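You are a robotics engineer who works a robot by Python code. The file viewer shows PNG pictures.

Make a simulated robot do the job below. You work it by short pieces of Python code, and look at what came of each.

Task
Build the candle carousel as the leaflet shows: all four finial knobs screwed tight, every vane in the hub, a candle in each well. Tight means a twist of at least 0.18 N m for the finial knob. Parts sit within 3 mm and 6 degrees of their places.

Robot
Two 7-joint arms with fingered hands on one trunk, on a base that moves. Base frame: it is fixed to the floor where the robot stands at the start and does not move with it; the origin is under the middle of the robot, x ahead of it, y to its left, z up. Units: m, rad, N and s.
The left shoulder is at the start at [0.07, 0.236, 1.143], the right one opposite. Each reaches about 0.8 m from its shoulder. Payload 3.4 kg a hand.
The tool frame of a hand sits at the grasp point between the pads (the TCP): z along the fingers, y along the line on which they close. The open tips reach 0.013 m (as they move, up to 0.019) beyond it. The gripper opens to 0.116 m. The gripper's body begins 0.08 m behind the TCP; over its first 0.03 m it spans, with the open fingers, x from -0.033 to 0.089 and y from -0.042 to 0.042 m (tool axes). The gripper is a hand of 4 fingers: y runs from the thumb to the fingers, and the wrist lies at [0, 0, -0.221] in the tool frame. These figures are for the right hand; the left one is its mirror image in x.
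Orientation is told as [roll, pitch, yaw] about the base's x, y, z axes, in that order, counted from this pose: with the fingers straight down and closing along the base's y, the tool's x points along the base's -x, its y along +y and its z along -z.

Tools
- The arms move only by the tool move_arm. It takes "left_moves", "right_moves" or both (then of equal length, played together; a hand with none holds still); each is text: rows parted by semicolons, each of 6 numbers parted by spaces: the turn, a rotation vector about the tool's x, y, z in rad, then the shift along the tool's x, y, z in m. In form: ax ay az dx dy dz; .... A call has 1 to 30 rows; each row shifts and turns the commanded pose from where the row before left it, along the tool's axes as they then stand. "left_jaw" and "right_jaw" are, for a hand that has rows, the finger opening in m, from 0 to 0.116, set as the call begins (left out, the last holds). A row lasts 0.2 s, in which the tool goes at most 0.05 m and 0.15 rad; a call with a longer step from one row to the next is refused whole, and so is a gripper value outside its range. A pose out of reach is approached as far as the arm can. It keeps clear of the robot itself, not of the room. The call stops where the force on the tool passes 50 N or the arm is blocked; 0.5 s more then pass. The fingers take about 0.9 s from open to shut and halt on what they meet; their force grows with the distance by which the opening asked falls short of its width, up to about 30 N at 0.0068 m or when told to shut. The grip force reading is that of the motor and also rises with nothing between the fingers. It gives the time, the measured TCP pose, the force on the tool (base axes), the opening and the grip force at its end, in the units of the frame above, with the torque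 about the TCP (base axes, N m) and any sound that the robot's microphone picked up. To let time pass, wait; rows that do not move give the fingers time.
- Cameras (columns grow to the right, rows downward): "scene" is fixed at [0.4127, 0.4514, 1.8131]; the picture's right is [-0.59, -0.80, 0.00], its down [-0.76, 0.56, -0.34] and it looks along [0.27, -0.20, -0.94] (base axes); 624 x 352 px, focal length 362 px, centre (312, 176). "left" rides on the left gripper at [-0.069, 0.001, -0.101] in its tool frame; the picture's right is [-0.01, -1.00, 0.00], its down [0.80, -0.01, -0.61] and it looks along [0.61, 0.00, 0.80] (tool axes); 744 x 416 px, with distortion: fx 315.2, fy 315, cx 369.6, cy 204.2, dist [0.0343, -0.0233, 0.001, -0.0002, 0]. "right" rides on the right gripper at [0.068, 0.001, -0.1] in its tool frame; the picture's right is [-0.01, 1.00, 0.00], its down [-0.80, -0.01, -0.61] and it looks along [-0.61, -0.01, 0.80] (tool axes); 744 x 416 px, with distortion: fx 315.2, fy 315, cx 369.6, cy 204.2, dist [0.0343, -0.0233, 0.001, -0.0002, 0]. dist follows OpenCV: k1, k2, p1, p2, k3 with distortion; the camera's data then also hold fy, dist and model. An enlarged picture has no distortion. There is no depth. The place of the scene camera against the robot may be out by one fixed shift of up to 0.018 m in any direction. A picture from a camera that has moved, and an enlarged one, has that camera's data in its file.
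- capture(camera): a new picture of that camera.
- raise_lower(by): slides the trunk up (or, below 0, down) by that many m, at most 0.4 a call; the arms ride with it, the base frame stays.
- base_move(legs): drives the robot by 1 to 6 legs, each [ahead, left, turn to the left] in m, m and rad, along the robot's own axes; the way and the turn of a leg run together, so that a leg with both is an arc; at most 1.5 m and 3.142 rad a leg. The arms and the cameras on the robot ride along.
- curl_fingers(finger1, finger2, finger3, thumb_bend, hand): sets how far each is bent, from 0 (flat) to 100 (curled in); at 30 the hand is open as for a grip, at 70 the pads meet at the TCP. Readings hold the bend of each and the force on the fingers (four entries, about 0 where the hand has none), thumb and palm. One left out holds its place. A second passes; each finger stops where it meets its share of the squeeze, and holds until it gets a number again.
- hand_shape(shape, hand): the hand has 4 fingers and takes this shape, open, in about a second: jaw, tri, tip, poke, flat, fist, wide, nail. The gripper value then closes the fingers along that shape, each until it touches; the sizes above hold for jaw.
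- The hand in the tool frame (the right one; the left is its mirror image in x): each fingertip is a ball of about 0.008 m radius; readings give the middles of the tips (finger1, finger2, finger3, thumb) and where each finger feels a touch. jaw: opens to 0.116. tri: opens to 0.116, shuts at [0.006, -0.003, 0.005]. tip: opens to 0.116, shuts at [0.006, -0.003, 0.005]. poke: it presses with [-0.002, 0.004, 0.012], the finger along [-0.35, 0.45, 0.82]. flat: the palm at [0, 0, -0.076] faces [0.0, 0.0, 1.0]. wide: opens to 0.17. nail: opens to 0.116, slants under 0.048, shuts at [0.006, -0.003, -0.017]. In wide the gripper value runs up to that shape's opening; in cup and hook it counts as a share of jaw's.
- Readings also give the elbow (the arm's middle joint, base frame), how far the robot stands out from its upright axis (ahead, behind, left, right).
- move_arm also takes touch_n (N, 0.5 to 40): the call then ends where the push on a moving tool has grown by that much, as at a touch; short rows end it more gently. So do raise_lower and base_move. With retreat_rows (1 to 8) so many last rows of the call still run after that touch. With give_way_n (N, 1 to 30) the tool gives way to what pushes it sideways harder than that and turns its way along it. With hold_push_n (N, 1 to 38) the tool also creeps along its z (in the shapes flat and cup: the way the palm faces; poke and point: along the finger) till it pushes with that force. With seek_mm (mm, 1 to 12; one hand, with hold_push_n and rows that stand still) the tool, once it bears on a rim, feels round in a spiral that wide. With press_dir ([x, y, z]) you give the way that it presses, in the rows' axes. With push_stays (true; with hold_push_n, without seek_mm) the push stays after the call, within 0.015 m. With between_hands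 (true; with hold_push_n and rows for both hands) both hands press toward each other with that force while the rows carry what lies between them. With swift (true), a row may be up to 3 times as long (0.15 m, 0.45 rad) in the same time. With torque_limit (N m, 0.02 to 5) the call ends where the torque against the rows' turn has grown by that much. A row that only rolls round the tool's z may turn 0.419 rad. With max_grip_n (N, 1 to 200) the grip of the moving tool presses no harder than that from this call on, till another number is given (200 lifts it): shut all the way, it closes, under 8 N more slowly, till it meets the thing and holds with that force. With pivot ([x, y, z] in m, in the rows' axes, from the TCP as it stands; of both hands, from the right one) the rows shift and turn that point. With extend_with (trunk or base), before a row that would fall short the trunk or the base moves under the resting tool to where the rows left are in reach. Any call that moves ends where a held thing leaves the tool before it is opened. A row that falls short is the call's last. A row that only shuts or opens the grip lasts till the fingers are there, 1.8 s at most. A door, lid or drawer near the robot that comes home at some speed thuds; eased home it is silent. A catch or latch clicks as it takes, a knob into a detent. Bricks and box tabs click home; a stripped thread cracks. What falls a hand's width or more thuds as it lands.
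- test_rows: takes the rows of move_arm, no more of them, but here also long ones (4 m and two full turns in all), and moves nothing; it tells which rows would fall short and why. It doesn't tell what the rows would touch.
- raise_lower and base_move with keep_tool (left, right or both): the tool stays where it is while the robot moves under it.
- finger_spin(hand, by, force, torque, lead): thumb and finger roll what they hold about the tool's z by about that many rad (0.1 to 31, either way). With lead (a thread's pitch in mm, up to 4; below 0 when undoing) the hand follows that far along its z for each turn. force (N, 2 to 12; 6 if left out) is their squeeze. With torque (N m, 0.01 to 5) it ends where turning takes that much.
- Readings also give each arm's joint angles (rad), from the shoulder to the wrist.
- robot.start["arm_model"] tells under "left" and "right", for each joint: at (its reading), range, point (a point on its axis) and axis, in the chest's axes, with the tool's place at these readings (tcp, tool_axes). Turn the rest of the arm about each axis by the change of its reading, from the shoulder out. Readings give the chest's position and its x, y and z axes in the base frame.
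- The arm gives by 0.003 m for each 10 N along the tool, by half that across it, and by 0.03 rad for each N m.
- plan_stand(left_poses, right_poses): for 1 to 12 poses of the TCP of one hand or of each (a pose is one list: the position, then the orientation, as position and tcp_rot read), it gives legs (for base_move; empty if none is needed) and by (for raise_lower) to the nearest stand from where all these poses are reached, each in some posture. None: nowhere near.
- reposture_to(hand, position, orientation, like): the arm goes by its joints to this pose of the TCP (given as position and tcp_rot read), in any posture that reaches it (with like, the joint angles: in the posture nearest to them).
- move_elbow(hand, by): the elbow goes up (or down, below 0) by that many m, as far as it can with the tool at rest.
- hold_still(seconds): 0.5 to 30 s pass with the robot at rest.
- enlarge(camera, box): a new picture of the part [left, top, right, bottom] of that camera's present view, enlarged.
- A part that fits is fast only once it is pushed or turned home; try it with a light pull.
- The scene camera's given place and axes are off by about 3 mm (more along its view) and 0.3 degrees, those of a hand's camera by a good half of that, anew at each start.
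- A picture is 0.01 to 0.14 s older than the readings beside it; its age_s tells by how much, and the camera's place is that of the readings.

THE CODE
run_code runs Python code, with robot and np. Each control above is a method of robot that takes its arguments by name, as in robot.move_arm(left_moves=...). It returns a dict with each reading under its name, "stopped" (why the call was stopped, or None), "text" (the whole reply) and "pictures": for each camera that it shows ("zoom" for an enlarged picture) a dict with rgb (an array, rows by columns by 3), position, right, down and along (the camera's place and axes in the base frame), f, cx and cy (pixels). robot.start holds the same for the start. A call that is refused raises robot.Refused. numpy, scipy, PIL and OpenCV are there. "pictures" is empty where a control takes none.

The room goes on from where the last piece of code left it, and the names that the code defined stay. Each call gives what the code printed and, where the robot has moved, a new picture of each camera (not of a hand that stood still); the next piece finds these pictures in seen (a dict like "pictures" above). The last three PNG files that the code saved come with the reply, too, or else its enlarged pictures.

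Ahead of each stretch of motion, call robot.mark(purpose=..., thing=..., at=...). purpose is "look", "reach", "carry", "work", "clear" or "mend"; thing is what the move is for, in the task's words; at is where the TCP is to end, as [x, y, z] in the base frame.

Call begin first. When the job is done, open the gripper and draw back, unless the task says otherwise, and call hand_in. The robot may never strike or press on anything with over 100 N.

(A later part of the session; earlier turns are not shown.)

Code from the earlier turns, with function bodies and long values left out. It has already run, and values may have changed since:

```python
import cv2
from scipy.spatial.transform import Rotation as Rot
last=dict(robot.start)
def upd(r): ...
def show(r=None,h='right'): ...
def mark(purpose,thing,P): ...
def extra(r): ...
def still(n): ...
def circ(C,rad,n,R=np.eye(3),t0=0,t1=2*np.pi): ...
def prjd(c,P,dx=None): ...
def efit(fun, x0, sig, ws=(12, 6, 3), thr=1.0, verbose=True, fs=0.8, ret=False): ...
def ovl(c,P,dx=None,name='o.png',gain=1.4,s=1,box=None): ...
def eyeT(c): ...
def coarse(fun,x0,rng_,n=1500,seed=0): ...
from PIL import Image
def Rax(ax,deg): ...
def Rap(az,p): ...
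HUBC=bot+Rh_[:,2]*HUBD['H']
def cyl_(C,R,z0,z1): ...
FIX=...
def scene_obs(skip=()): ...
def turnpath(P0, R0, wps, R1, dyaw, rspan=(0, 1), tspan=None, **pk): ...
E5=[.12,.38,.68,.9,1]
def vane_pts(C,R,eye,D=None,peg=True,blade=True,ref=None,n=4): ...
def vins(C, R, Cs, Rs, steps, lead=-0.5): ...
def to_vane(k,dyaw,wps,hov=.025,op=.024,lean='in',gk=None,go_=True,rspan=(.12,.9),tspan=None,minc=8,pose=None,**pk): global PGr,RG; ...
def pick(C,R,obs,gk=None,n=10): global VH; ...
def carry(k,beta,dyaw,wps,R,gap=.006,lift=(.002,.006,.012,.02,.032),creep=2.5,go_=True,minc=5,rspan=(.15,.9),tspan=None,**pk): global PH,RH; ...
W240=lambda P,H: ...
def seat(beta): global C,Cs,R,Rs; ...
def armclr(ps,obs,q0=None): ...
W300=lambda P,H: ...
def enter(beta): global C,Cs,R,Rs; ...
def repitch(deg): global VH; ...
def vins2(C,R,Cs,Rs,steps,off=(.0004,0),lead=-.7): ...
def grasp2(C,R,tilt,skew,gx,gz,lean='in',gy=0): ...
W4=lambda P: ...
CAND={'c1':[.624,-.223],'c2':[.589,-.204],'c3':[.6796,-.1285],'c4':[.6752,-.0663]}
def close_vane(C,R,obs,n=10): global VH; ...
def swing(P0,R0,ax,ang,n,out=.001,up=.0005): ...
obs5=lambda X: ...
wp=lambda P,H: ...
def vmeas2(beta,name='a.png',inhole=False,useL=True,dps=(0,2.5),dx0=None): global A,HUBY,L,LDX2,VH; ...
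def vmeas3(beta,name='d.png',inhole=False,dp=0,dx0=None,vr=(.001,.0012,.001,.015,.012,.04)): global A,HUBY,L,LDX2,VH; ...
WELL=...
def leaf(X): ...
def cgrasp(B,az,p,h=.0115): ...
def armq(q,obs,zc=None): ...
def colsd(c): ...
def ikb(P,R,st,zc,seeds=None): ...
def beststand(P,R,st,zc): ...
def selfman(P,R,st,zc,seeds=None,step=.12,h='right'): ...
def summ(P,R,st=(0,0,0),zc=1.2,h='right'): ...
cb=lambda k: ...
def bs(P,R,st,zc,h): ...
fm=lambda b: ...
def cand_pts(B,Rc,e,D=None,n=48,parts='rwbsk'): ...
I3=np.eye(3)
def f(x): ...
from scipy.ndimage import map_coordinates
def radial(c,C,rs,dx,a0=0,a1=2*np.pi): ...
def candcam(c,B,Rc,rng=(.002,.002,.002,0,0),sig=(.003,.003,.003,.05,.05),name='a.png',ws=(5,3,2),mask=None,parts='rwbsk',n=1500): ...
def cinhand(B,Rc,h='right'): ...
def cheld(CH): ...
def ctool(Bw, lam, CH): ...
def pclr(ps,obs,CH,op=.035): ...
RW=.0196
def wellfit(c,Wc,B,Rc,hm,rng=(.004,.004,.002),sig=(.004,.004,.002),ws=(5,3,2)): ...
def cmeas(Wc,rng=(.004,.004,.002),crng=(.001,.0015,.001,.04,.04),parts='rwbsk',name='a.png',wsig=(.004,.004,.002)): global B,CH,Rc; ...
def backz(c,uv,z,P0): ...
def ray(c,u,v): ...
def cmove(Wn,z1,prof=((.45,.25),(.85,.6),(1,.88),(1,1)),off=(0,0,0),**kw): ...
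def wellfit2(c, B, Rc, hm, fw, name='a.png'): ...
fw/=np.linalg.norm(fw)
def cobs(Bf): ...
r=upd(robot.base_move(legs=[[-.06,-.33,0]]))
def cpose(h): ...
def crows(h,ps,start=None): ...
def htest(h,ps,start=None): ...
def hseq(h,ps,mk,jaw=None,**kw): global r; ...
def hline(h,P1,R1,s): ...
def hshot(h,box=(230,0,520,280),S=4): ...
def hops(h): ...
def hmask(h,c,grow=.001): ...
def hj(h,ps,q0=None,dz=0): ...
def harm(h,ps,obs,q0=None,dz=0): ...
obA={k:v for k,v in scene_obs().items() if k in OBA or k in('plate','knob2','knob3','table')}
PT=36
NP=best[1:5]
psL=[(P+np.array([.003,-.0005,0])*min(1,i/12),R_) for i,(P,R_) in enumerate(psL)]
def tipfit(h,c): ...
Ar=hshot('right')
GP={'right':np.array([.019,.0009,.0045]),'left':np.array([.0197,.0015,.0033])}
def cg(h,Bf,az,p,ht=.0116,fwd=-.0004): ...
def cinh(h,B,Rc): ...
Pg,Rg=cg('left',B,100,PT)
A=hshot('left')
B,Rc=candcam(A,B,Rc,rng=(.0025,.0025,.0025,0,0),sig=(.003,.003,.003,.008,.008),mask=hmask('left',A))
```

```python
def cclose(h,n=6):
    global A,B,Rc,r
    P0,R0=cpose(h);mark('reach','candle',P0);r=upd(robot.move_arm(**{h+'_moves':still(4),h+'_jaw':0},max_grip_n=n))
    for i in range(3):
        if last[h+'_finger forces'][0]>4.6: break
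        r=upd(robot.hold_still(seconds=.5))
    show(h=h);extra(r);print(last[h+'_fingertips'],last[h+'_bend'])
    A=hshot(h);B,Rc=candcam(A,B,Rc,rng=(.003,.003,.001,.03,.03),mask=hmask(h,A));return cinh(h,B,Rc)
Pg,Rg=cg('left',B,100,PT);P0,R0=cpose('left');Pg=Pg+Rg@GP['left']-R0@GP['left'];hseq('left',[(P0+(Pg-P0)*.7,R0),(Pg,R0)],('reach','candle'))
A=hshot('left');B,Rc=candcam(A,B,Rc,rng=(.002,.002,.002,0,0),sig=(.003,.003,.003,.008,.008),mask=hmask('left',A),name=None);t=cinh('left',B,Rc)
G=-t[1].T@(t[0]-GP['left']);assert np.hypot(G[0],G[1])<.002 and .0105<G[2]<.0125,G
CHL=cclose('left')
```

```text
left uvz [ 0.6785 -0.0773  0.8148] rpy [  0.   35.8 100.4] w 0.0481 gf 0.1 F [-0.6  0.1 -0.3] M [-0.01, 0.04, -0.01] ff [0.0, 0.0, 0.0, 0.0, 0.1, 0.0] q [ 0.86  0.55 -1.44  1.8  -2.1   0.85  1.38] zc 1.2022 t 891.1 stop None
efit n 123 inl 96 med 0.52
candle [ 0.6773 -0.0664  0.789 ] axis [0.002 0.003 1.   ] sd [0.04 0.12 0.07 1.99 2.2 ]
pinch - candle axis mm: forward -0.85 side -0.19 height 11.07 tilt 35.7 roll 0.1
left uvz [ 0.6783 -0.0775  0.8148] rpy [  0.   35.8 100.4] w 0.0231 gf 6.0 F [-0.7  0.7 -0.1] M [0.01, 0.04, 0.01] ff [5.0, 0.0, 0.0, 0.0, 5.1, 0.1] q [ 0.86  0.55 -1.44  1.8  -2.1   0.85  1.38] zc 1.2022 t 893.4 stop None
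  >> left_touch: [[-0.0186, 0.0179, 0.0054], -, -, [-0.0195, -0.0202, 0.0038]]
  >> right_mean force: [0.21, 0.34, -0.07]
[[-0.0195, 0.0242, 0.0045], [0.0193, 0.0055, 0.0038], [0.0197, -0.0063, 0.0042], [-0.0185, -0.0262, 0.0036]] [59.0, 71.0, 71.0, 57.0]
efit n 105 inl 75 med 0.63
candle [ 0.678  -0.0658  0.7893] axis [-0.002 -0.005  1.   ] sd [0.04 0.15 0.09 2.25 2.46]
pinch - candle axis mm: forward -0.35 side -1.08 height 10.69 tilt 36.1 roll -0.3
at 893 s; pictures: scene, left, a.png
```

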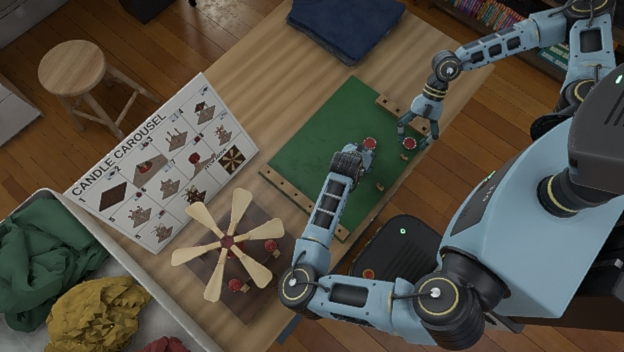

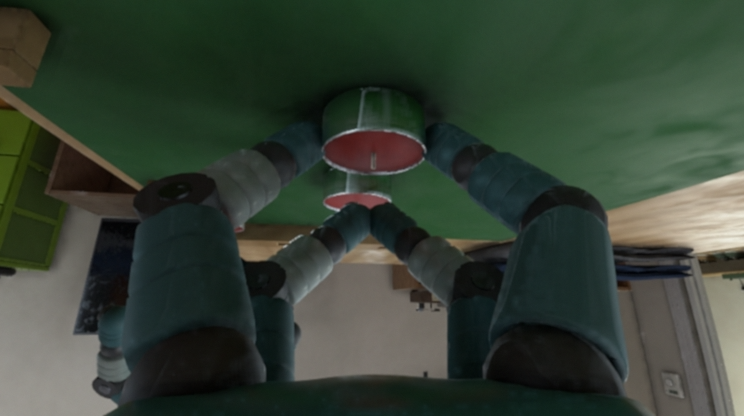

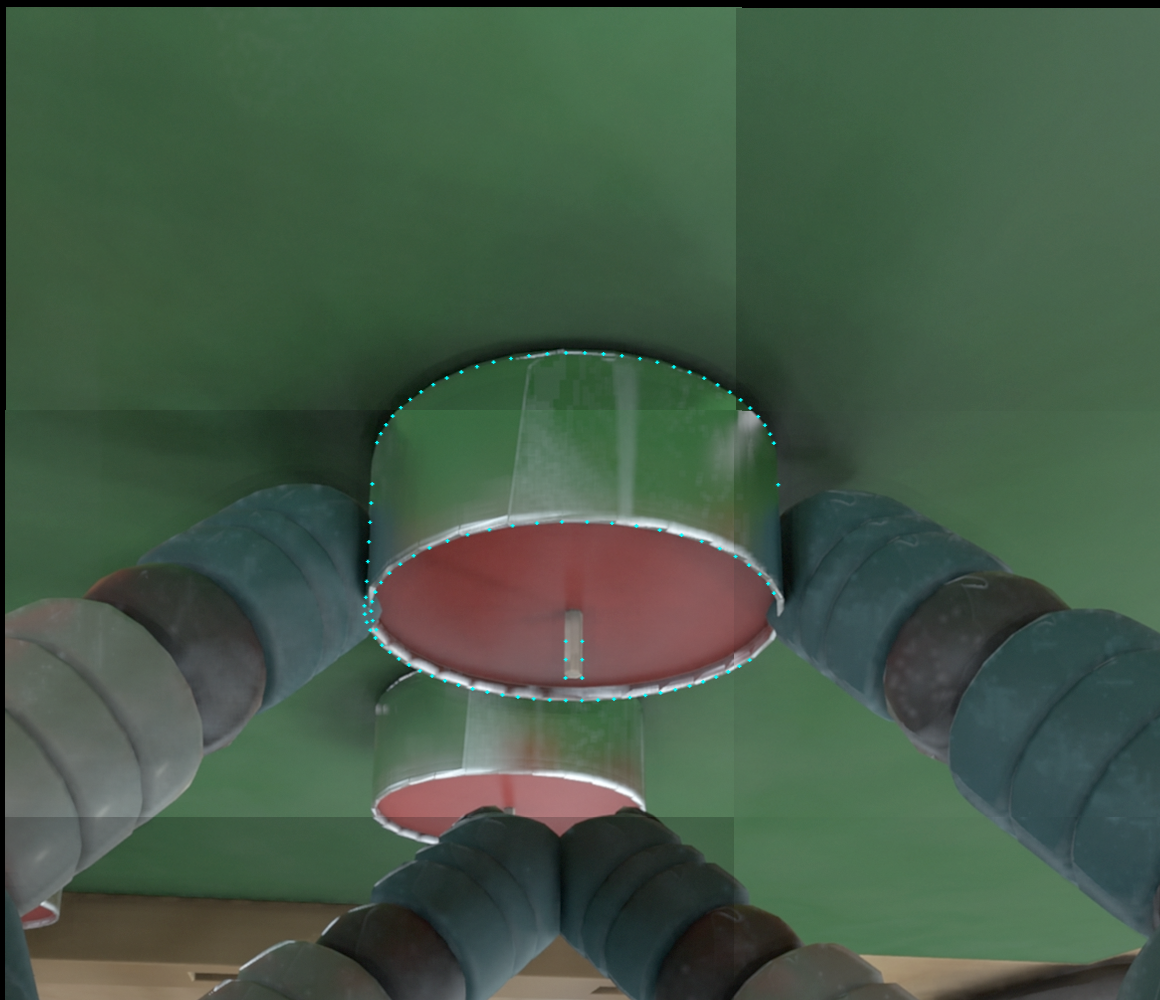

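```python
def ctool(Bw,lam,CH,p):
    zt=CH[1][:,2];R_=Rap(lam,-p);v=R_@zt;ax=np.cross(v,[0,0,1]);R_=Rot.from_rotvec(ax/max(np.linalg.norm(ax),1e-9)*np.arcsin(np.linalg.norm(ax))).as_matrix()@R_
    return Bw-R_@CH[0],R_
OFF=np.array([.002,0,0]);FIX.pop('c4');CAND.pop('c4')
P0,R0=cpose('left');PH,RH=ctool(WELL['near']+OFF+[0,0,.008],143,CHL,PT)
pre=[(P0+[0,0,z],R0) for z in(.002,.007,.015)]
ps=turnpath(pre[-1][0],R0,[P0+[-.003,.01,.04],NP[0],NP[1],PH+[-.008,.004,.01],PH],RH,43,rspan=NP[2:],rad=.05,vmax=.036)
print(len(ps),pclr(pre+ps,scene_obs(),CHL));o,Q=harm('left',pre+ps,obA);print(o);print(Q[::2].round(2));print(htest('left',pre+ps))
```

```text
18 [('mat', 3, 'mat', 2), ('mat', 8, 'mat', 7), ('mat', 16, 'mat', 15), ('mat', 20, 'mat', 19), ('mat', 29, 'mat', 28), ('mat', 38, 'mat', 37), ('mat', 41, 'mat', 40), ('mat', 41, 'mat', 40), ('mat', 41, 'mat', 40), ('v240', 36, 'vrack', 34), ('v240', 24, 'vrack', 25), ('vrack', 26, 'vrack', 24), ('v180', 25, 'vrack', 26), ('v180', 19, 'board', 25), ('v180', 24, 'board', 24), ('board', 24, 'board', 23), ('board', 22, 'board', 22), ('board', 20, 'board', 20), ('plate', 14, 'board', 16), ('plate', 10, 'board', 11), ('board', 9, 'board', 8)]
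{'arm': (24, 'v180'), 'm': 0.19, 'err': 0.0002, 'sv': 0.11, 'svend': 0.16, 'step': 0.16, 'q': array([ 0.8,  1.8, -1.6,  2. , -1.1,  0.3,  0.7])}
[[ 0.86  0.55 -1.43  1.79 -2.09  0.85  1.37  0.  ]
 [ 0.88  0.55 -1.42  1.82 -2.08  0.87  1.39  0.  ]
 [ 0.89  0.59 -1.41  1.88 -2.07  0.9   1.4   0.  ]
 [ 0.88  0.77 -1.39  2.03 -2.03  0.89  1.38  0.  ]
 [ 0.83  1.03 -1.39  2.19 -1.96  0.81  1.27  0.  ]
 [ 0.79  1.31 -1.4   2.28 -1.81  0.7   1.05  0.  ]
 [ 0.73  1.57 -1.42  2.33 -1.68  0.53  0.93  0.  ]
 [ 0.7   1.76 -1.47  2.31 -1.56  0.35  0.92  0.  ]
 [ 0.7   1.85 -1.51  2.22 -1.43  0.23  0.95  0.  ]
 [ 0.79  1.81 -1.55  2.08 -1.18  0.28  0.74  0.  ]
 [ 0.81  1.77 -1.56  2.02 -1.15  0.29  0.7   0.  ]]
every row is in reach
left fingertips at the last pose, as now bent (base frame): [[0.534, 0.475, 0.82], [0.568, 0.479, 0.843], [0.573, 0.49, 0.843], [0.553, 0.521, 0.82]]
at 893 s; pictures: scene
```

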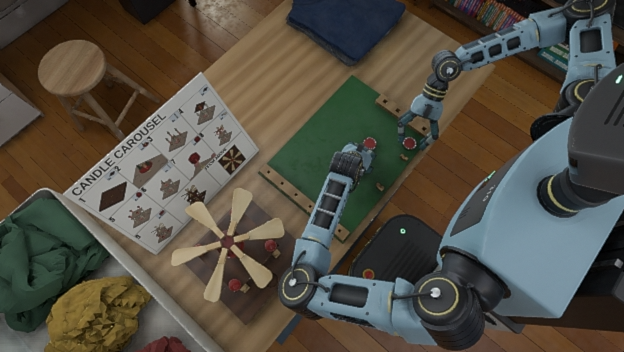

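```python
def cmeas(h,Wc,CH,rng=(.005,.005,.003),crng=(.001,.0015,.001,.04,.04),parts='rwbsk',name='a.png',near=False):
    global B,Rc,A,fw
    A=hshot(h,(230,0,520,250));P0,R0=cpose(h);hm=hmask(h,A);B,Rc=candcam(A,P0+R0@CH[0],R0@CH[1],rng=crng,name=None,parts=parts,mask=hm);CH=cinh(h,B,Rc)
    fw=R0[:,2]*[1,1,0];fw/=np.linalg.norm(fw);sd_=np.cross(fw,[0,0,1])
    if near: return wellfit2(A,B,Rc,hm,fw,name),CH
    Wn,Pw=wellfit(A,Wc,B,Rc,hm,rng,(.004,.004,.002))
    Pc=cand_pts(B,Rc,eyeT(A),parts=parts)[0];Image.fromarray(ovl(A,np.r_[Pw,Pc],None,None,gain=1.8,s=1.6,box=[180,80,980,780])).save(name);d=B-Wn
    print('candle foot - well mm: forward %.2f right %.2f up %.2f'%(d@fw*1000,d@sd_*1000,d[2]*1000),'| lean fwd %.1f right %.1f'%(np.degrees(Rc[:,2]@fw),np.degrees(Rc[:,2]@sd_)));return Wn,CH
def cmove(h,Wn,z1,prof=((.45,.25),(.85,.6),(1,.88),(1,1)),off=(0,0,0),level=False,**kw):
    P0,R0=cpose(h);d=Wn+[0,0,z1]+off-B;w=np.cross(Rc[:,2],[0,0,1])*level;ps=[]
    for a,b in prof:
        Q_=Rot.from_rotvec(w*a).as_matrix();ps.append((B+Q_@(P0-B)+d*[a,a,b],Q_@R0))
    hseq(h,ps,('carry','candle'),**kw);return d
hseq('left',pre+ps,('carry','candle'))
Wn,CHL=cmeas('left',WELL['near']+OFF,CHL)
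```

```text
left uvz [0.6515 0.3545 0.8361] rpy [  0.3  36.5 142.7] w 0.0228 gf 6.1 F [0.2 0.9 0.1] M [-0.02, 0.01, -0.02] ff [5.2, 0.0, 0.0, 0.0, 5.3, 0.1] q [ 0.82  1.77 -1.58  2.02 -1.13  0.29  0.67] zc 1.2033 t 898.2 stop None
  >> left_touch: [[-0.0197, 0.0181, 0.0048], -, -, [-0.018, -0.0198, 0.0034]]
efit n 101 inl 75 med 0.54
candle [0.6433 0.3631 0.8099] axis [-0.012  0.003  1.   ] sd [0.12 0.09 0.08 2.42 2.19]
pinch - candle axis mm: forward -0.44 side -0.97 height 10.87 tilt 36.0 roll -0.5
efit n 54 inl 41 med 0.53
well [0.6384 0.3648 0.8029] sd [0.13 0.12 0.15]
candle foot - well mm: forward 4.86 right -1.68 up 7.01 | lean fwd -0.7 right 0.3
at 898 s; pictures: scene, left, a.png
```

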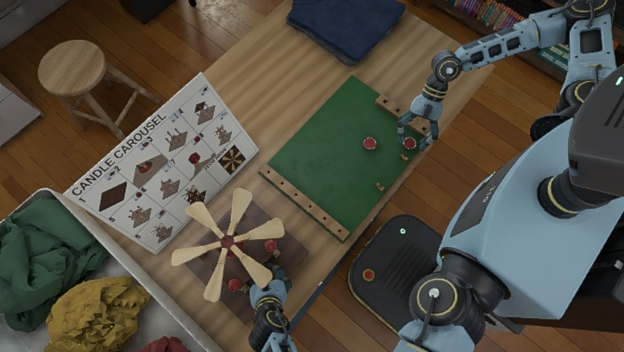

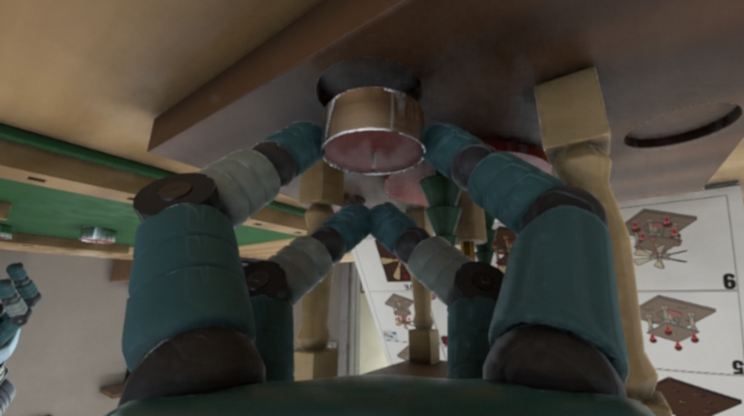

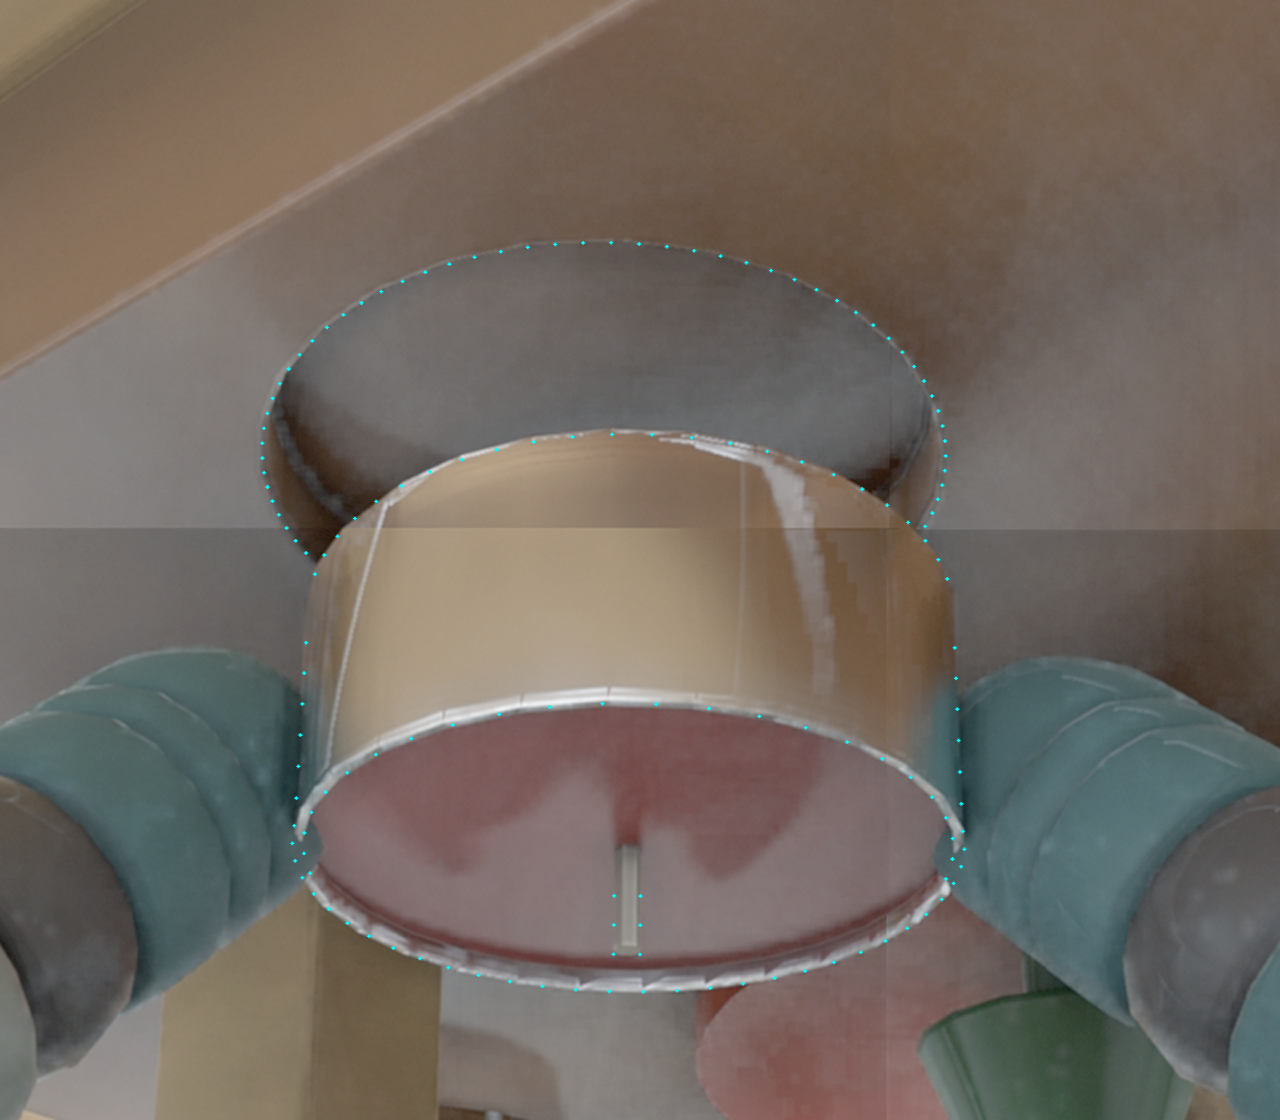

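```python
cmove('left',Wn,.0021,prof=((.4,.2),(.8,.5),(.97,.85),(1,1)));Wn,CHL=cmeas('left',Wn,CHL,near=True,crng=(.0005,.001,.0005,.02,.02))
```

```text
left uvz [0.6465 0.3543 0.8303] rpy [  0.5  36.3 143.4] w 0.0228 gf 5.1 F [-0.  -0.1  0.7] M [0.06, -0.03, 0.05] ff [5.4, 0.1, 0.0, 0.0, 5.2, 0.1] q [ 0.82  1.78 -1.6   2.03 -1.12  0.27  0.65] zc 1.2033 t 900.2 stop None
  >> left_touch: [[-0.0197, 0.0183, 0.0053], -, -, [-0.0189, -0.0201, 0.0038]]
efit n 99 inl 72 med 0.48
candle [0.6387 0.364  0.8048] axis [-0.01   0.004  1.   ] sd [0.12 0.1  0.09 2.49 2.23]
pinch - candle axis mm: forward -0.46 side -1.01 height 10.86 tilt 35.9 roll -0.6
[(np.float64(2.6), 0, np.float64(0.0)), (np.float64(2.55), 0.7, np.float64(-0.5)), (np.float64(2.42), 1.5, np.float64(-1.0)), (np.float64(2.18), 0, np.float64(-0.5)), (np.float64(2.09), 0.7, np.float64(-1.0))]
efit n 41 inl 28 med 0.78
candle foot - well mm: forward -2.27 right 0.18 up 1.67 [0.23 0.18 0.23]
at 900 s; pictures: scene, left, a.png
```

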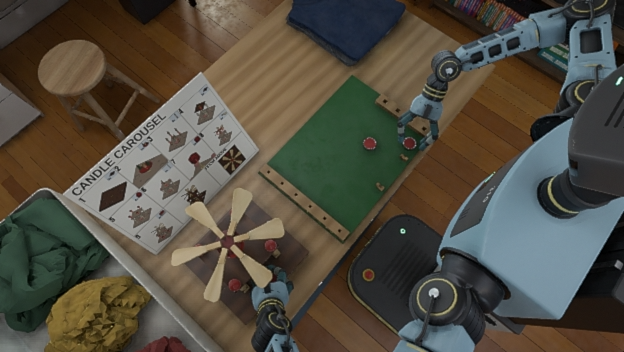

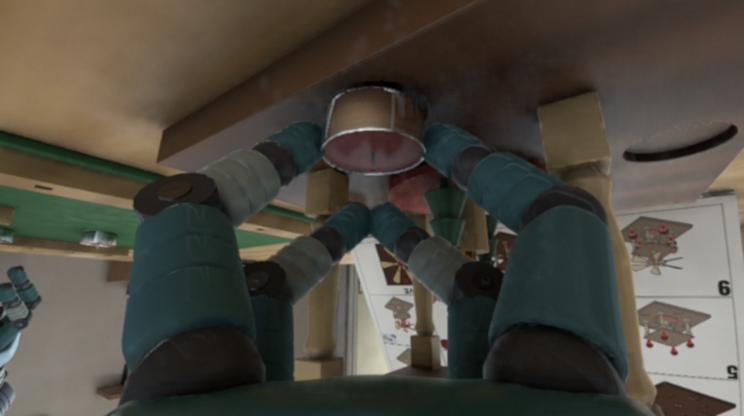

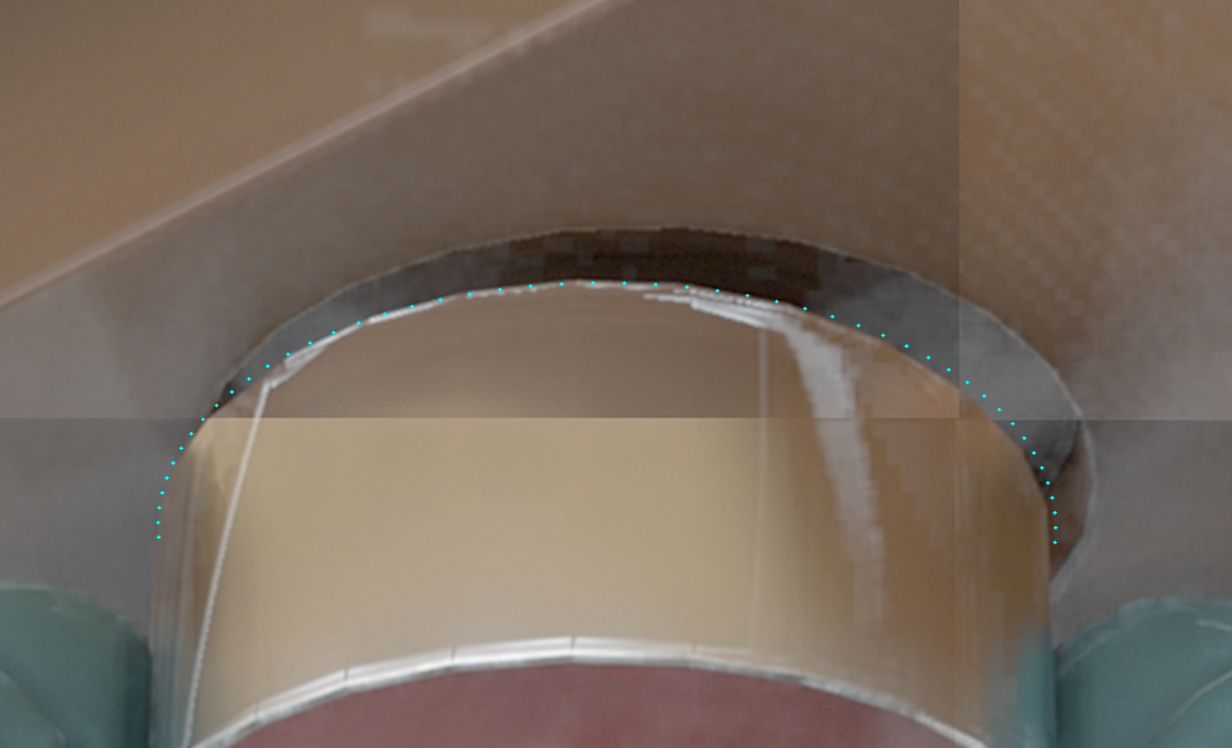

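```python
def wellfit2(c,B,Rc,hm,fw,name='a.png'):
    e=eyeT(c);a=np.arctan2(*(e-B)[1::-1]);sd_=np.cross(fw,[0,0,1]);csd=lambda X:cyl_([0,0],.019,-.0003,.015)((X-B)@Rc)
    P,T=circ(np.zeros(3),RW,70,I3,a-2,a+2);g=c['rgb'].astype(float);g=cv2.GaussianBlur(g,(0,0),1.2)
    gm=np.sqrt((cv2.Sobel(g,cv2.CV_64F,1,0)**2+cv2.Sobel(g,cv2.CV_64F,0,1)**2).sum(2));gm=np.minimum(gm,25)
    Pb,_=cand_pts(B,Rc,e,parts='bsr',n=200);hull=cv2.convexHull(prjd(c,Pb).astype(np.float32));ms=np.zeros(gm.shape,np.uint8);cv2.fillConvexPoly(ms,hull.round().astype(np.int32),1);ms=cv2.dilate(ms,np.ones((11,11),np.uint8));gm[ms>0]=0
    res=[]
    for fwd in np.arange(-.002,.0021,.0005):
      for up_ in np.arange(-.001,.0041,.00025):
        for s in np.arange(-.003,.0031,.00025):
            W0=B-fw*fwd-sd_*s-[0,0,up_];uv=prjd(c,W0+P);res.append((map_coordinates(gm,[uv[:,1],uv[:,0]],order=1).sum(),fwd,s,up_))
    res.sort(key=lambda t:-t[0]);print([(int(t[0]),round(t[1]*1000,1),round(t[2]*1000,1),round(t[3]*1000,1)) for t in res[:4]])
    _,fwd,s,up_=res[0];W0=B-fw*fwd-sd_*s-[0,0,up_];uv=prjd(c,W0+P).round().astype(int);m=~hm(W0+P)&(ms[uv[:,1],uv[:,0]]==0)
    f=lambda x:[(c,None,W0+x+P[m],T[m])];x,sd=efit(f,np.zeros(3),[.001]*3,ws=(3,2,1.5),ret=True,thr=.4);Wn=W0+x
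    Image.fromarray(ovl(c,f(x)[0][2],None,None,gain=1.8,s=2.2,box=[300,240,860,580])).save(name)
    d=B-Wn;print('candle foot - well mm: forward %.2f right %.2f up %.2f'%(d@fw*1000,d@sd_*1000,d[2]*1000),(sd*1000).round(2));return Wn
Wn=wellfit2(A,B,Rc,hmask('left',A),fw)
```

```text
[(1187, np.float64(-0.5), np.float64(1.5), np.float64(2.8)), (1181, np.float64(0.5), np.float64(1.5), np.float64(2.0)), (1167, np.float64(-1.5), np.float64(1.5), np.float64(3.5)), (1167, np.float64(-0.5), np.float64(1.8), np.float64(2.8))]
efit n 47 inl 36 med 0.5
candle foot - well mm: forward -1.02 right 1.51 up 3.12 [0.33 0.17 0.29]
at 900 s; pictures: a.png
```

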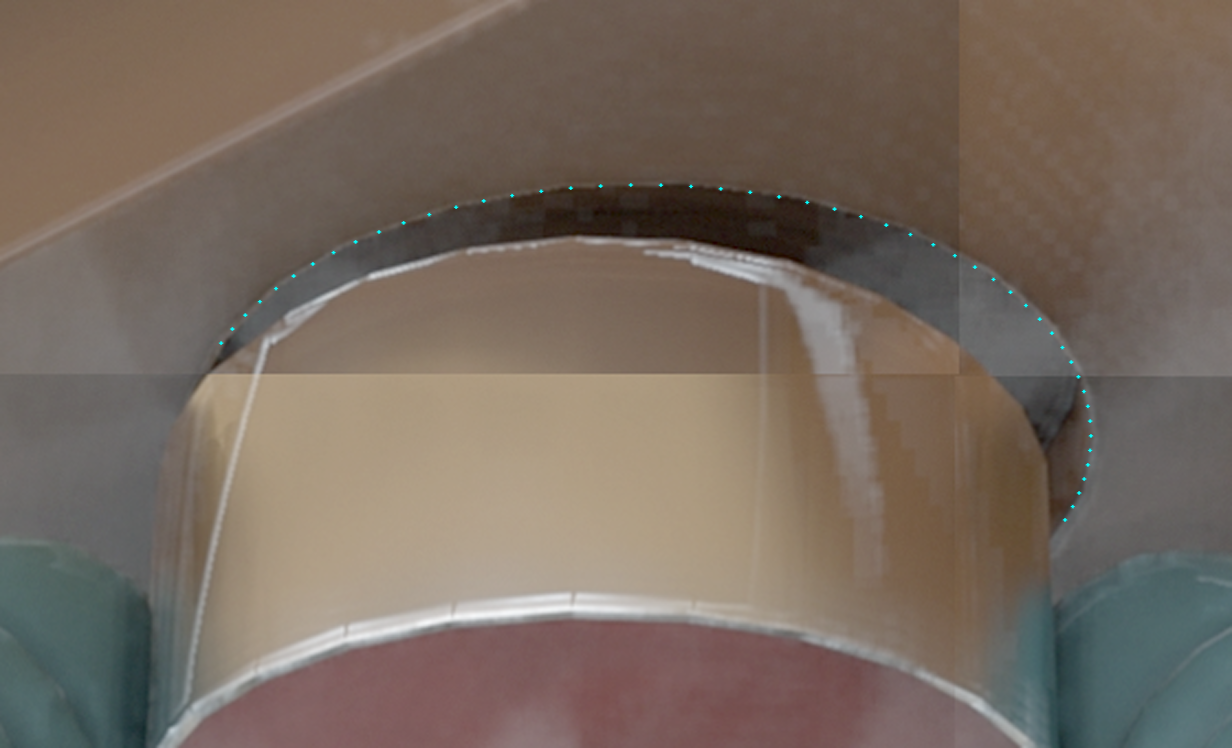

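```python
sd_=np.cross(fw,[0,0,1]);Wn=B+fw*.0003-sd_*.0015-[0,0,.0026]
cmove('left',Wn,.0009,prof=((.55,.3),(.92,.75),(1,1)));Wn,CHL=cmeas('left',Wn,CHL,near=True,crng=(.0005,.001,.0005,.02,.02))
```

```text
left uvz [0.6484 0.3567 0.8285] rpy [  0.3  36.3 143.4] w 0.0228 gf 6.1 F [-0.8 -0.1 -0.1] M [0.01, -0.02, 0.01] ff [5.3, 0.1, 0.0, 0.0, 5.4, 0.1] q [ 0.82  1.77 -1.6   2.02 -1.1   0.27  0.64] zc 1.2033 t 901.0 stop None
  >> left_touch: [[-0.0188, 0.0182, 0.0054], -, -, [-0.0191, -0.0201, 0.0042]]
efit n 99 inl 69 med 0.62
candle [0.6406 0.3641 0.8023] axis [-0.009  0.003  1.   ] sd [0.13 0.1  0.09 2.58 2.33]
pinch - candle axis mm: forward -0.43 side -0.99 height 10.86 tilt 35.9 roll -0.6
[(1295, np.float64(0.5), np.float64(-0.2), np.float64(0.2)), (1293, np.float64(1.0), np.float64(-0.2), np.float64(-0.2)), (1235, np.float64(1.5), np.float64(-0.2), np.float64(-0.5)), (1215, np.float64(0.0), np.float64(-0.2), np.float64(0.8))]
efit n 54 inl 48 med 0.44
candle foot - well mm: forward -0.16 right -0.25 up 0.74 [0.19 0.14 0.19]
at 901 s; pictures: scene, a.png
```

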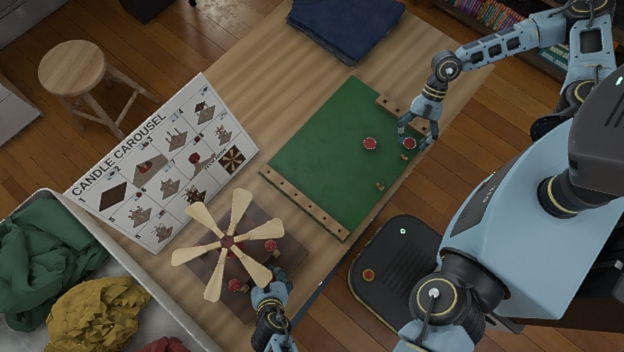

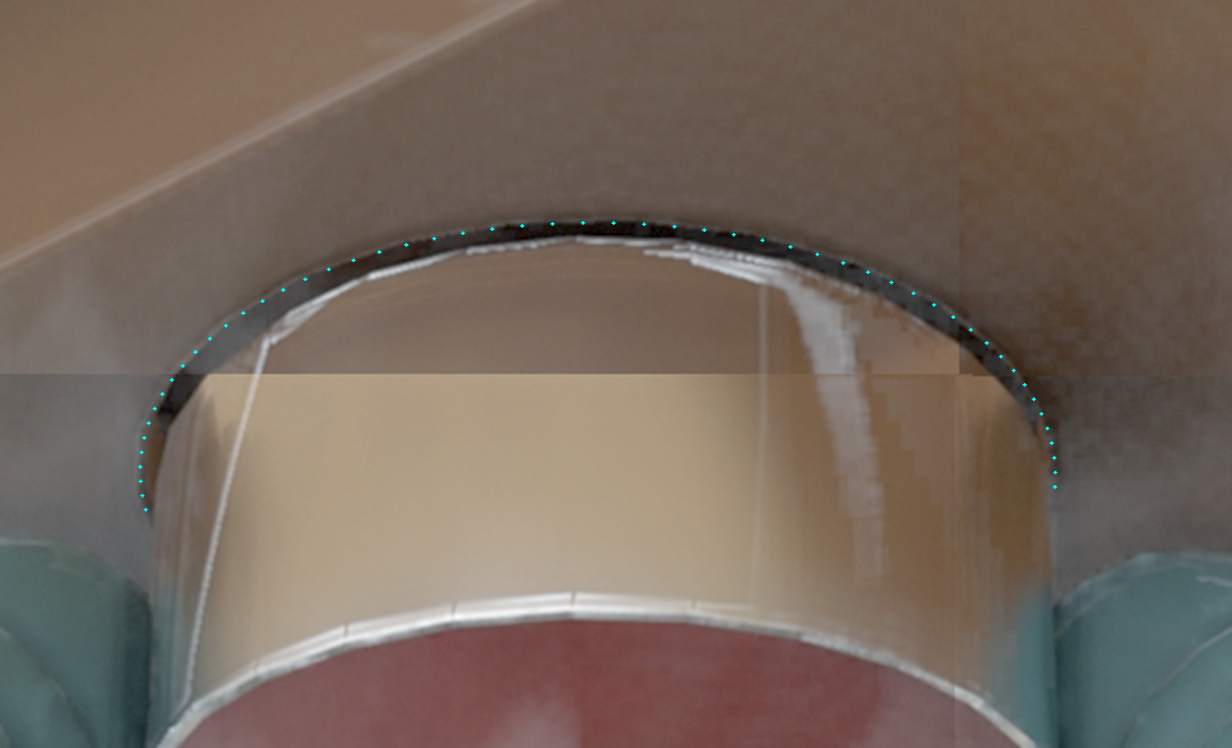

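```python
def cdown(h,CH,dz=-.0024,lat=(0,0,0)):
    global A,B,Rc
    P0,R0=cpose(h);hseq(h,[(P0+np.array(lat)*a+[0,0,dz*b],R0) for a,b in((.8,.3),(1,.7),(1,1))],('carry','candle'),touch_n=3)
    A=hshot(h,(230,0,520,250));P0,R0=cpose(h);B,Rc=candcam(A,P0+R0@CH[0],R0@CH[1],rng=(.0005,.001,.0005,.05,.05),name=None,parts='rwsk',mask=hmask(h,A));cinh(h,B,Rc)
    Image.fromarray(ovl(A,HUBC[None]+9,None,None,gain=1.8,s=1.6,box=[180,80,980,780])).save('a.png')
cdown('left',CHL,-.0022,sd_*.00015)
```

```text
left uvz [0.6466 0.3562 0.8268] rpy [  0.3  36.3 143.4] w 0.0228 gf 5.8 F [ 0.  -0.3  2.9] M [-0.01, 0.01, 0.01] ff [6.1, 0.1, 0.0, 0.1, 5.9, 0.0] q [ 0.82  1.76 -1.6   2.01 -1.1   0.27  0.64] zc 1.2033 t 901.9 stop None
  >> left_touch: [[-0.0186, 0.0186, 0.0055], -, -, [-0.019, -0.0199, 0.0051]]
efit n 73 inl 57 med 0.47
candle [0.6397 0.3653 0.802 ] axis [ 0.038 -0.034  0.999] sd [0.22 0.18 0.14 2.69 2.29]
pinch - candle axis mm: forward -0.64 side -1.06 height 10.78 tilt 39.5 roll -0.6
at 902 s; pictures: scene, a.png
```

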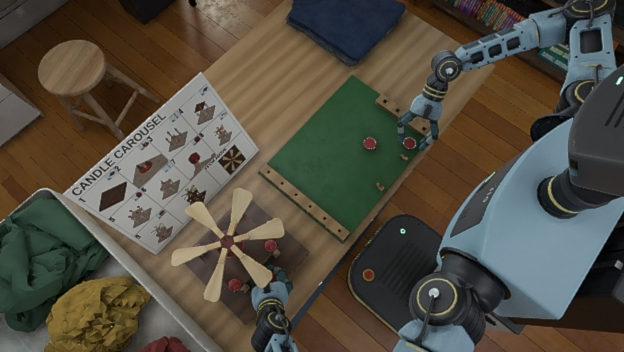

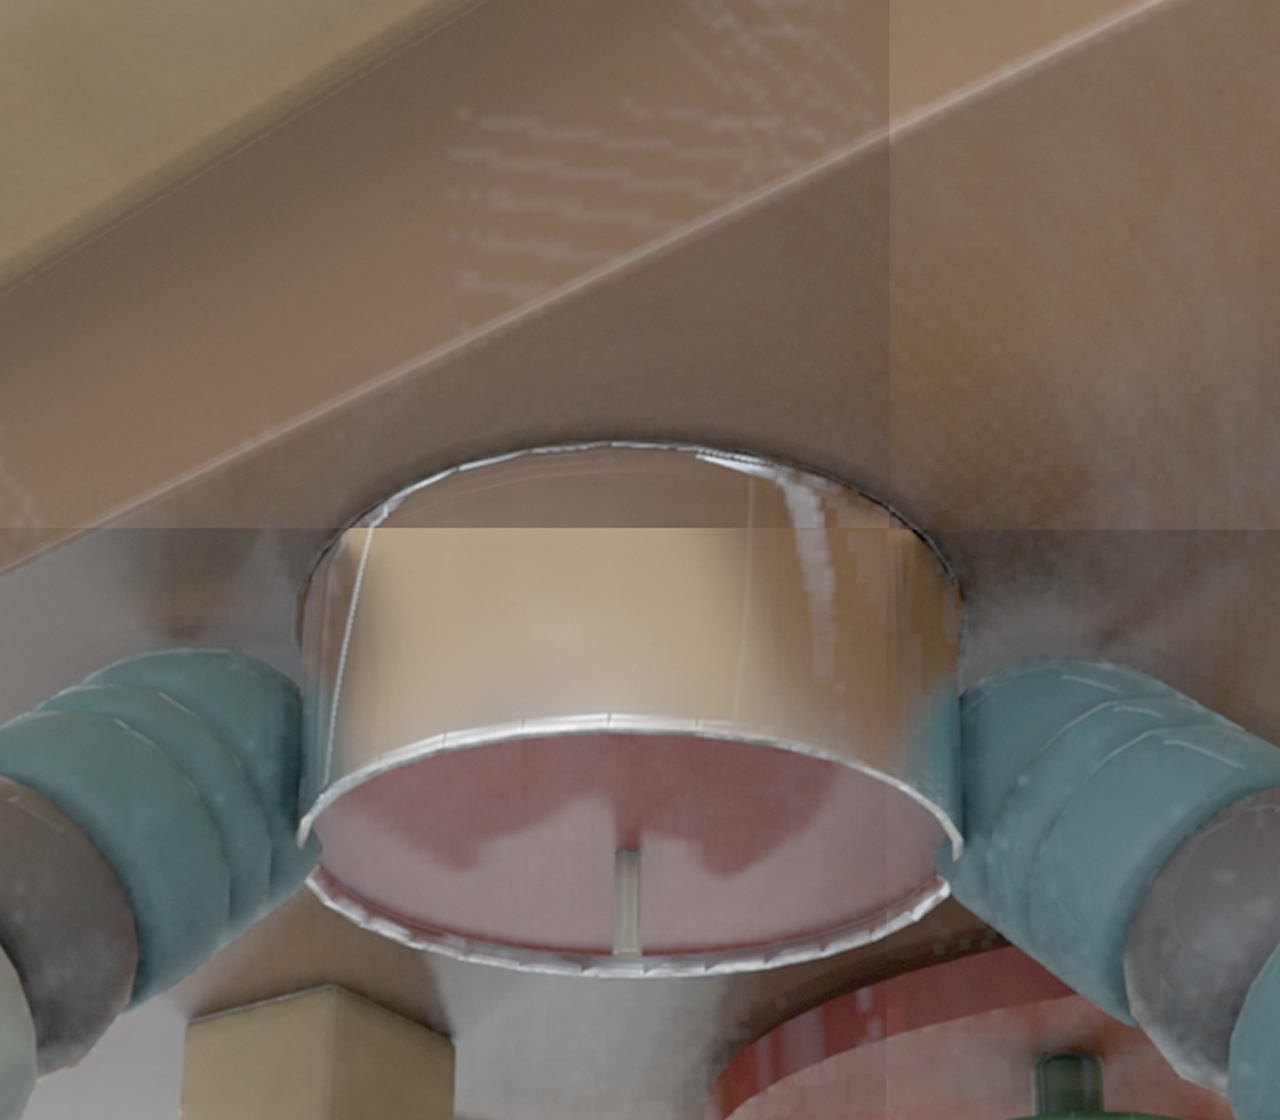

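```python
CHL=cinh('left',B,Rc);P0,R0=cpose('left');G=P0+R0@GP['left'];w=np.cross(Rc[:,2],[0,0,1])
ps=[]
for a,u_,f_ in((0,.0008,0),(.55,.0016,.0002),(1,.0019,.0003)):
    Q_=Rot.from_rotvec(w*a).as_matrix();ps.append((G+Q_@(P0-G)+[0,0,u_]+fw*f_,Q_@R0))
hseq('left',ps,('mend','candle'));Wn,CHL=cmeas('left',Wn,CHL,near=True,crng=(.0005,.001,.0005,.03,.03))
```

```text
pinch - candle axis mm: forward -0.64 side -1.06 height 10.78 tilt 39.5 roll -0.6
left uvz [0.6468 0.3556 0.8282] rpy [  0.6  39.3 143.4] w 0.0228 gf 5.6 F [-0.5 -0.9  0.2] M [-0.01, 0.0, 0.04] ff [5.5, 0.0, 0.0, 0.0, 5.6, 0.0] q [ 0.92  1.78 -1.72  2.   -0.88  0.25  0.4 ] zc 1.2033 t 903.2 stop None
  >> left_touch: [[-0.0185, 0.0184, 0.0052], -, -, [-0.0191, -0.0198, 0.0044]]
efit n 96 inl 61 med 0.76
candle [0.6391 0.364  0.8025] axis [-0.03   0.024  0.999] sd [0.14 0.11 0.09 3.15 2.38]
pinch - candle axis mm: forward -1.14 side -1.02 height 11.46 tilt 37.1 roll -0.4
[(1260, np.float64(1.0), np.float64(0.3), np.float64(0.2)), (1244, np.float64(1.5), np.float64(0.3), np.float64(0.0)), (1156, np.float64(0.0), np.float64(0.3), np.float64(1.0)), (1147, np.float64(0.5), np.float64(0.3), np.float64(0.8))]
efit n 53 inl 42 med 0.38
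candle foot - well mm: forward 0.75 right 0.37 up 0.41 [0.21 0.14 0.17]
at 903 s; pictures: scene, a.png
```

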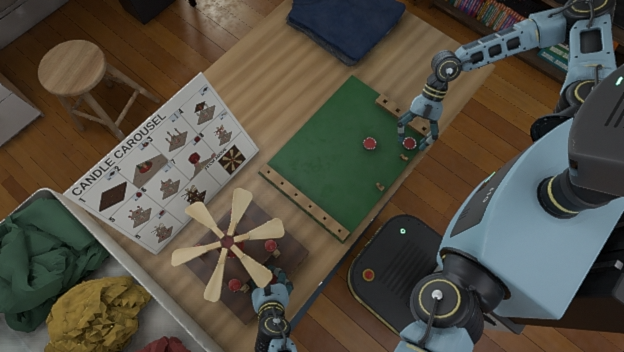

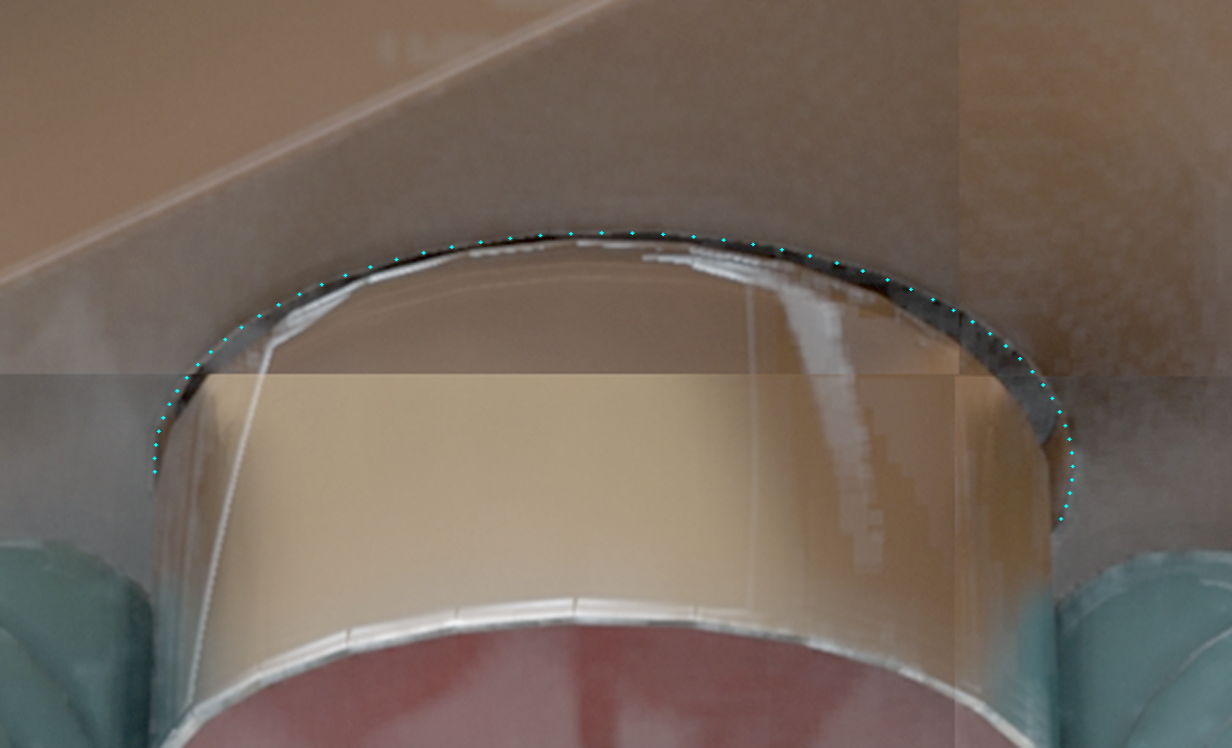

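```python
P0,R0=cpose('left');ax_=np.cross([0,0,1],fw);sd_=np.cross(fw,[0,0,1]);ps=[]
for a,u_,f_,s_ in((0,-.0002,-.0004,-.0003),(.3,-.0006,-.0006,-.0004),(.75,-.0013,-.0006,-.0004),(1,-.0021,-.0006,-.0004)):
    Q_=Rax(ax_,2.4*a);ps.append((B+Q_@(P0-B)+[0,0,u_]+fw*f_+sd_*s_,Q_@R0))
print((Rax(ax_,2.4)@Rc[:,2]).round(3))
hseq('left',ps,('carry','candle'),touch_n=3)
A=hshot('left',(230,0,520,250));P0,R0=cpose('left');B,Rc=candcam(A,P0+R0@CHL[0],R0@CHL[1],rng=(.001,.001,.001,.05,.05),name=None,parts='rwsk',mask=hmask('left',A));cinh('left',B,Rc)
Image.fromarray(ovl(A,cand_pts(B,Rc,eyeT(A),parts='rwbsk')[0],None,None,gain=1.8,s=1.6,box=[180,80,980,780])).save('a.png')
```

```text
[ 0.003 -0.001  1.   ]
left uvz [0.6474 0.3558 0.8273] rpy [  0.6  36.7 143.4] w 0.0228 gf 5.8 F [-0.2 -1.1  2.2] M [0.02, 0.01, -0.01] ff [6.6, 0.0, 0.0, 0.0, 6.3, 0.0] q [ 0.82  1.76 -1.6   2.01 -1.08  0.26  0.61] zc 1.2033 t 904.7 stop None
  >> left_touch: [[-0.0187, 0.0192, 0.0063], -, -, [-0.0185, -0.0201, 0.0051]]
efit n 72 inl 58 med 0.52
candle [0.6406 0.3648 0.8015] axis [ 0.016 -0.015  1.   ] sd [0.22 0.19 0.14 2.44 2.5 ]
pinch - candle axis mm: forward -0.77 side -1.11 height 10.72 tilt 38.0 roll -0.6
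at 905 s; pictures: scene, a.png
```

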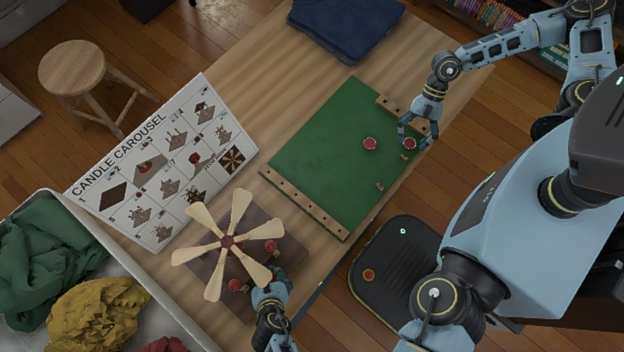

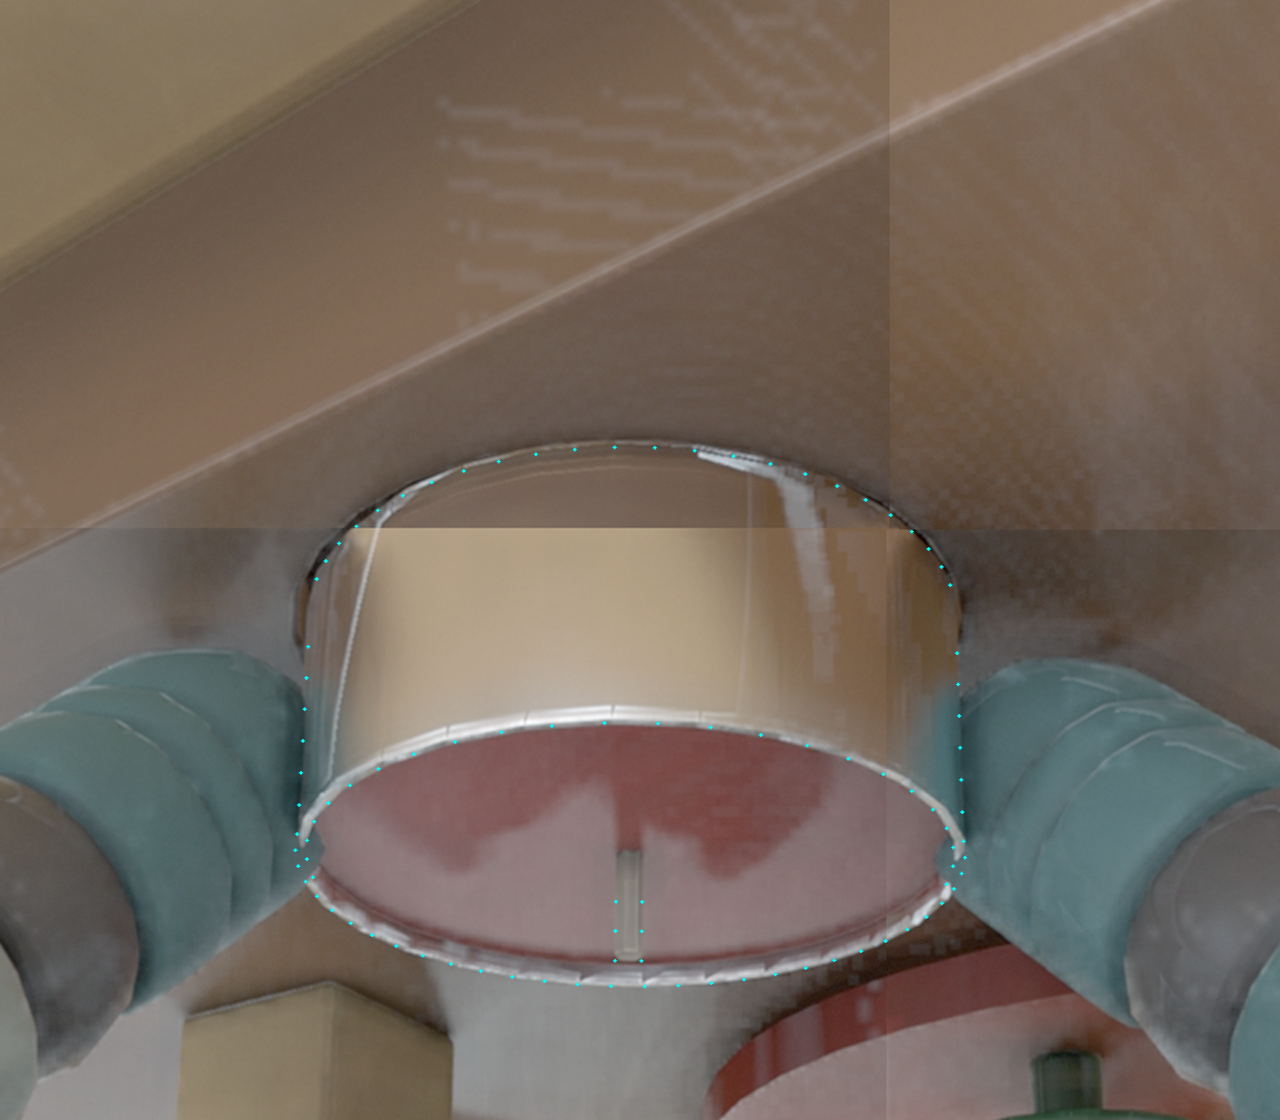

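```python
P0,R0=cpose('left');hseq('left',[(P0+fw*.0004+sd_*.0001+[0,0,.0002],R0),(P0+fw*.0006+sd_*.0002+[0,0,.0002],R0)],('carry','candle'))
A=hshot('left',(230,0,520,250));P0,R0=cpose('left');B,Rc=candcam(A,P0+R0@CHL[0],R0@CHL[1],rng=(.001,.001,.001,.05,.05),name=None,parts='rwsk',mask=hmask('left',A));cinh('left',B,Rc)
Image.fromarray(ovl(A,cand_pts(B,Rc,eyeT(A),parts='rwk')[0],None,None,gain=1.8,s=1.6,box=[180,80,980,780])).save('a.png')
```

```text
left uvz [0.6474 0.3557 0.8273] rpy [  0.5  36.7 143.4] w 0.0228 gf 6.2 F [1.1 0.4 2.4] M [0.02, 0.02, -0.01] ff [6.7, 0.1, 0.0, 0.0, 6.4, 0.0] q [ 0.81  1.76 -1.6   2.01 -1.08  0.26  0.62] zc 1.2033 t 905.1 stop None
  >> left_touch: [[-0.0191, 0.0192, 0.0064], -, -, [-0.0191, -0.0204, 0.005]]
efit n 72 inl 60 med 0.41
candle [0.6404 0.3649 0.8016] axis [ 0.016 -0.017  1.   ] sd [0.22 0.18 0.13 2.45 2.43]
pinch - candle axis mm: forward -0.55 side -1.13 height 10.65 tilt 38.0 roll -0.6
at 905 s; pictures: scene, a.png
```

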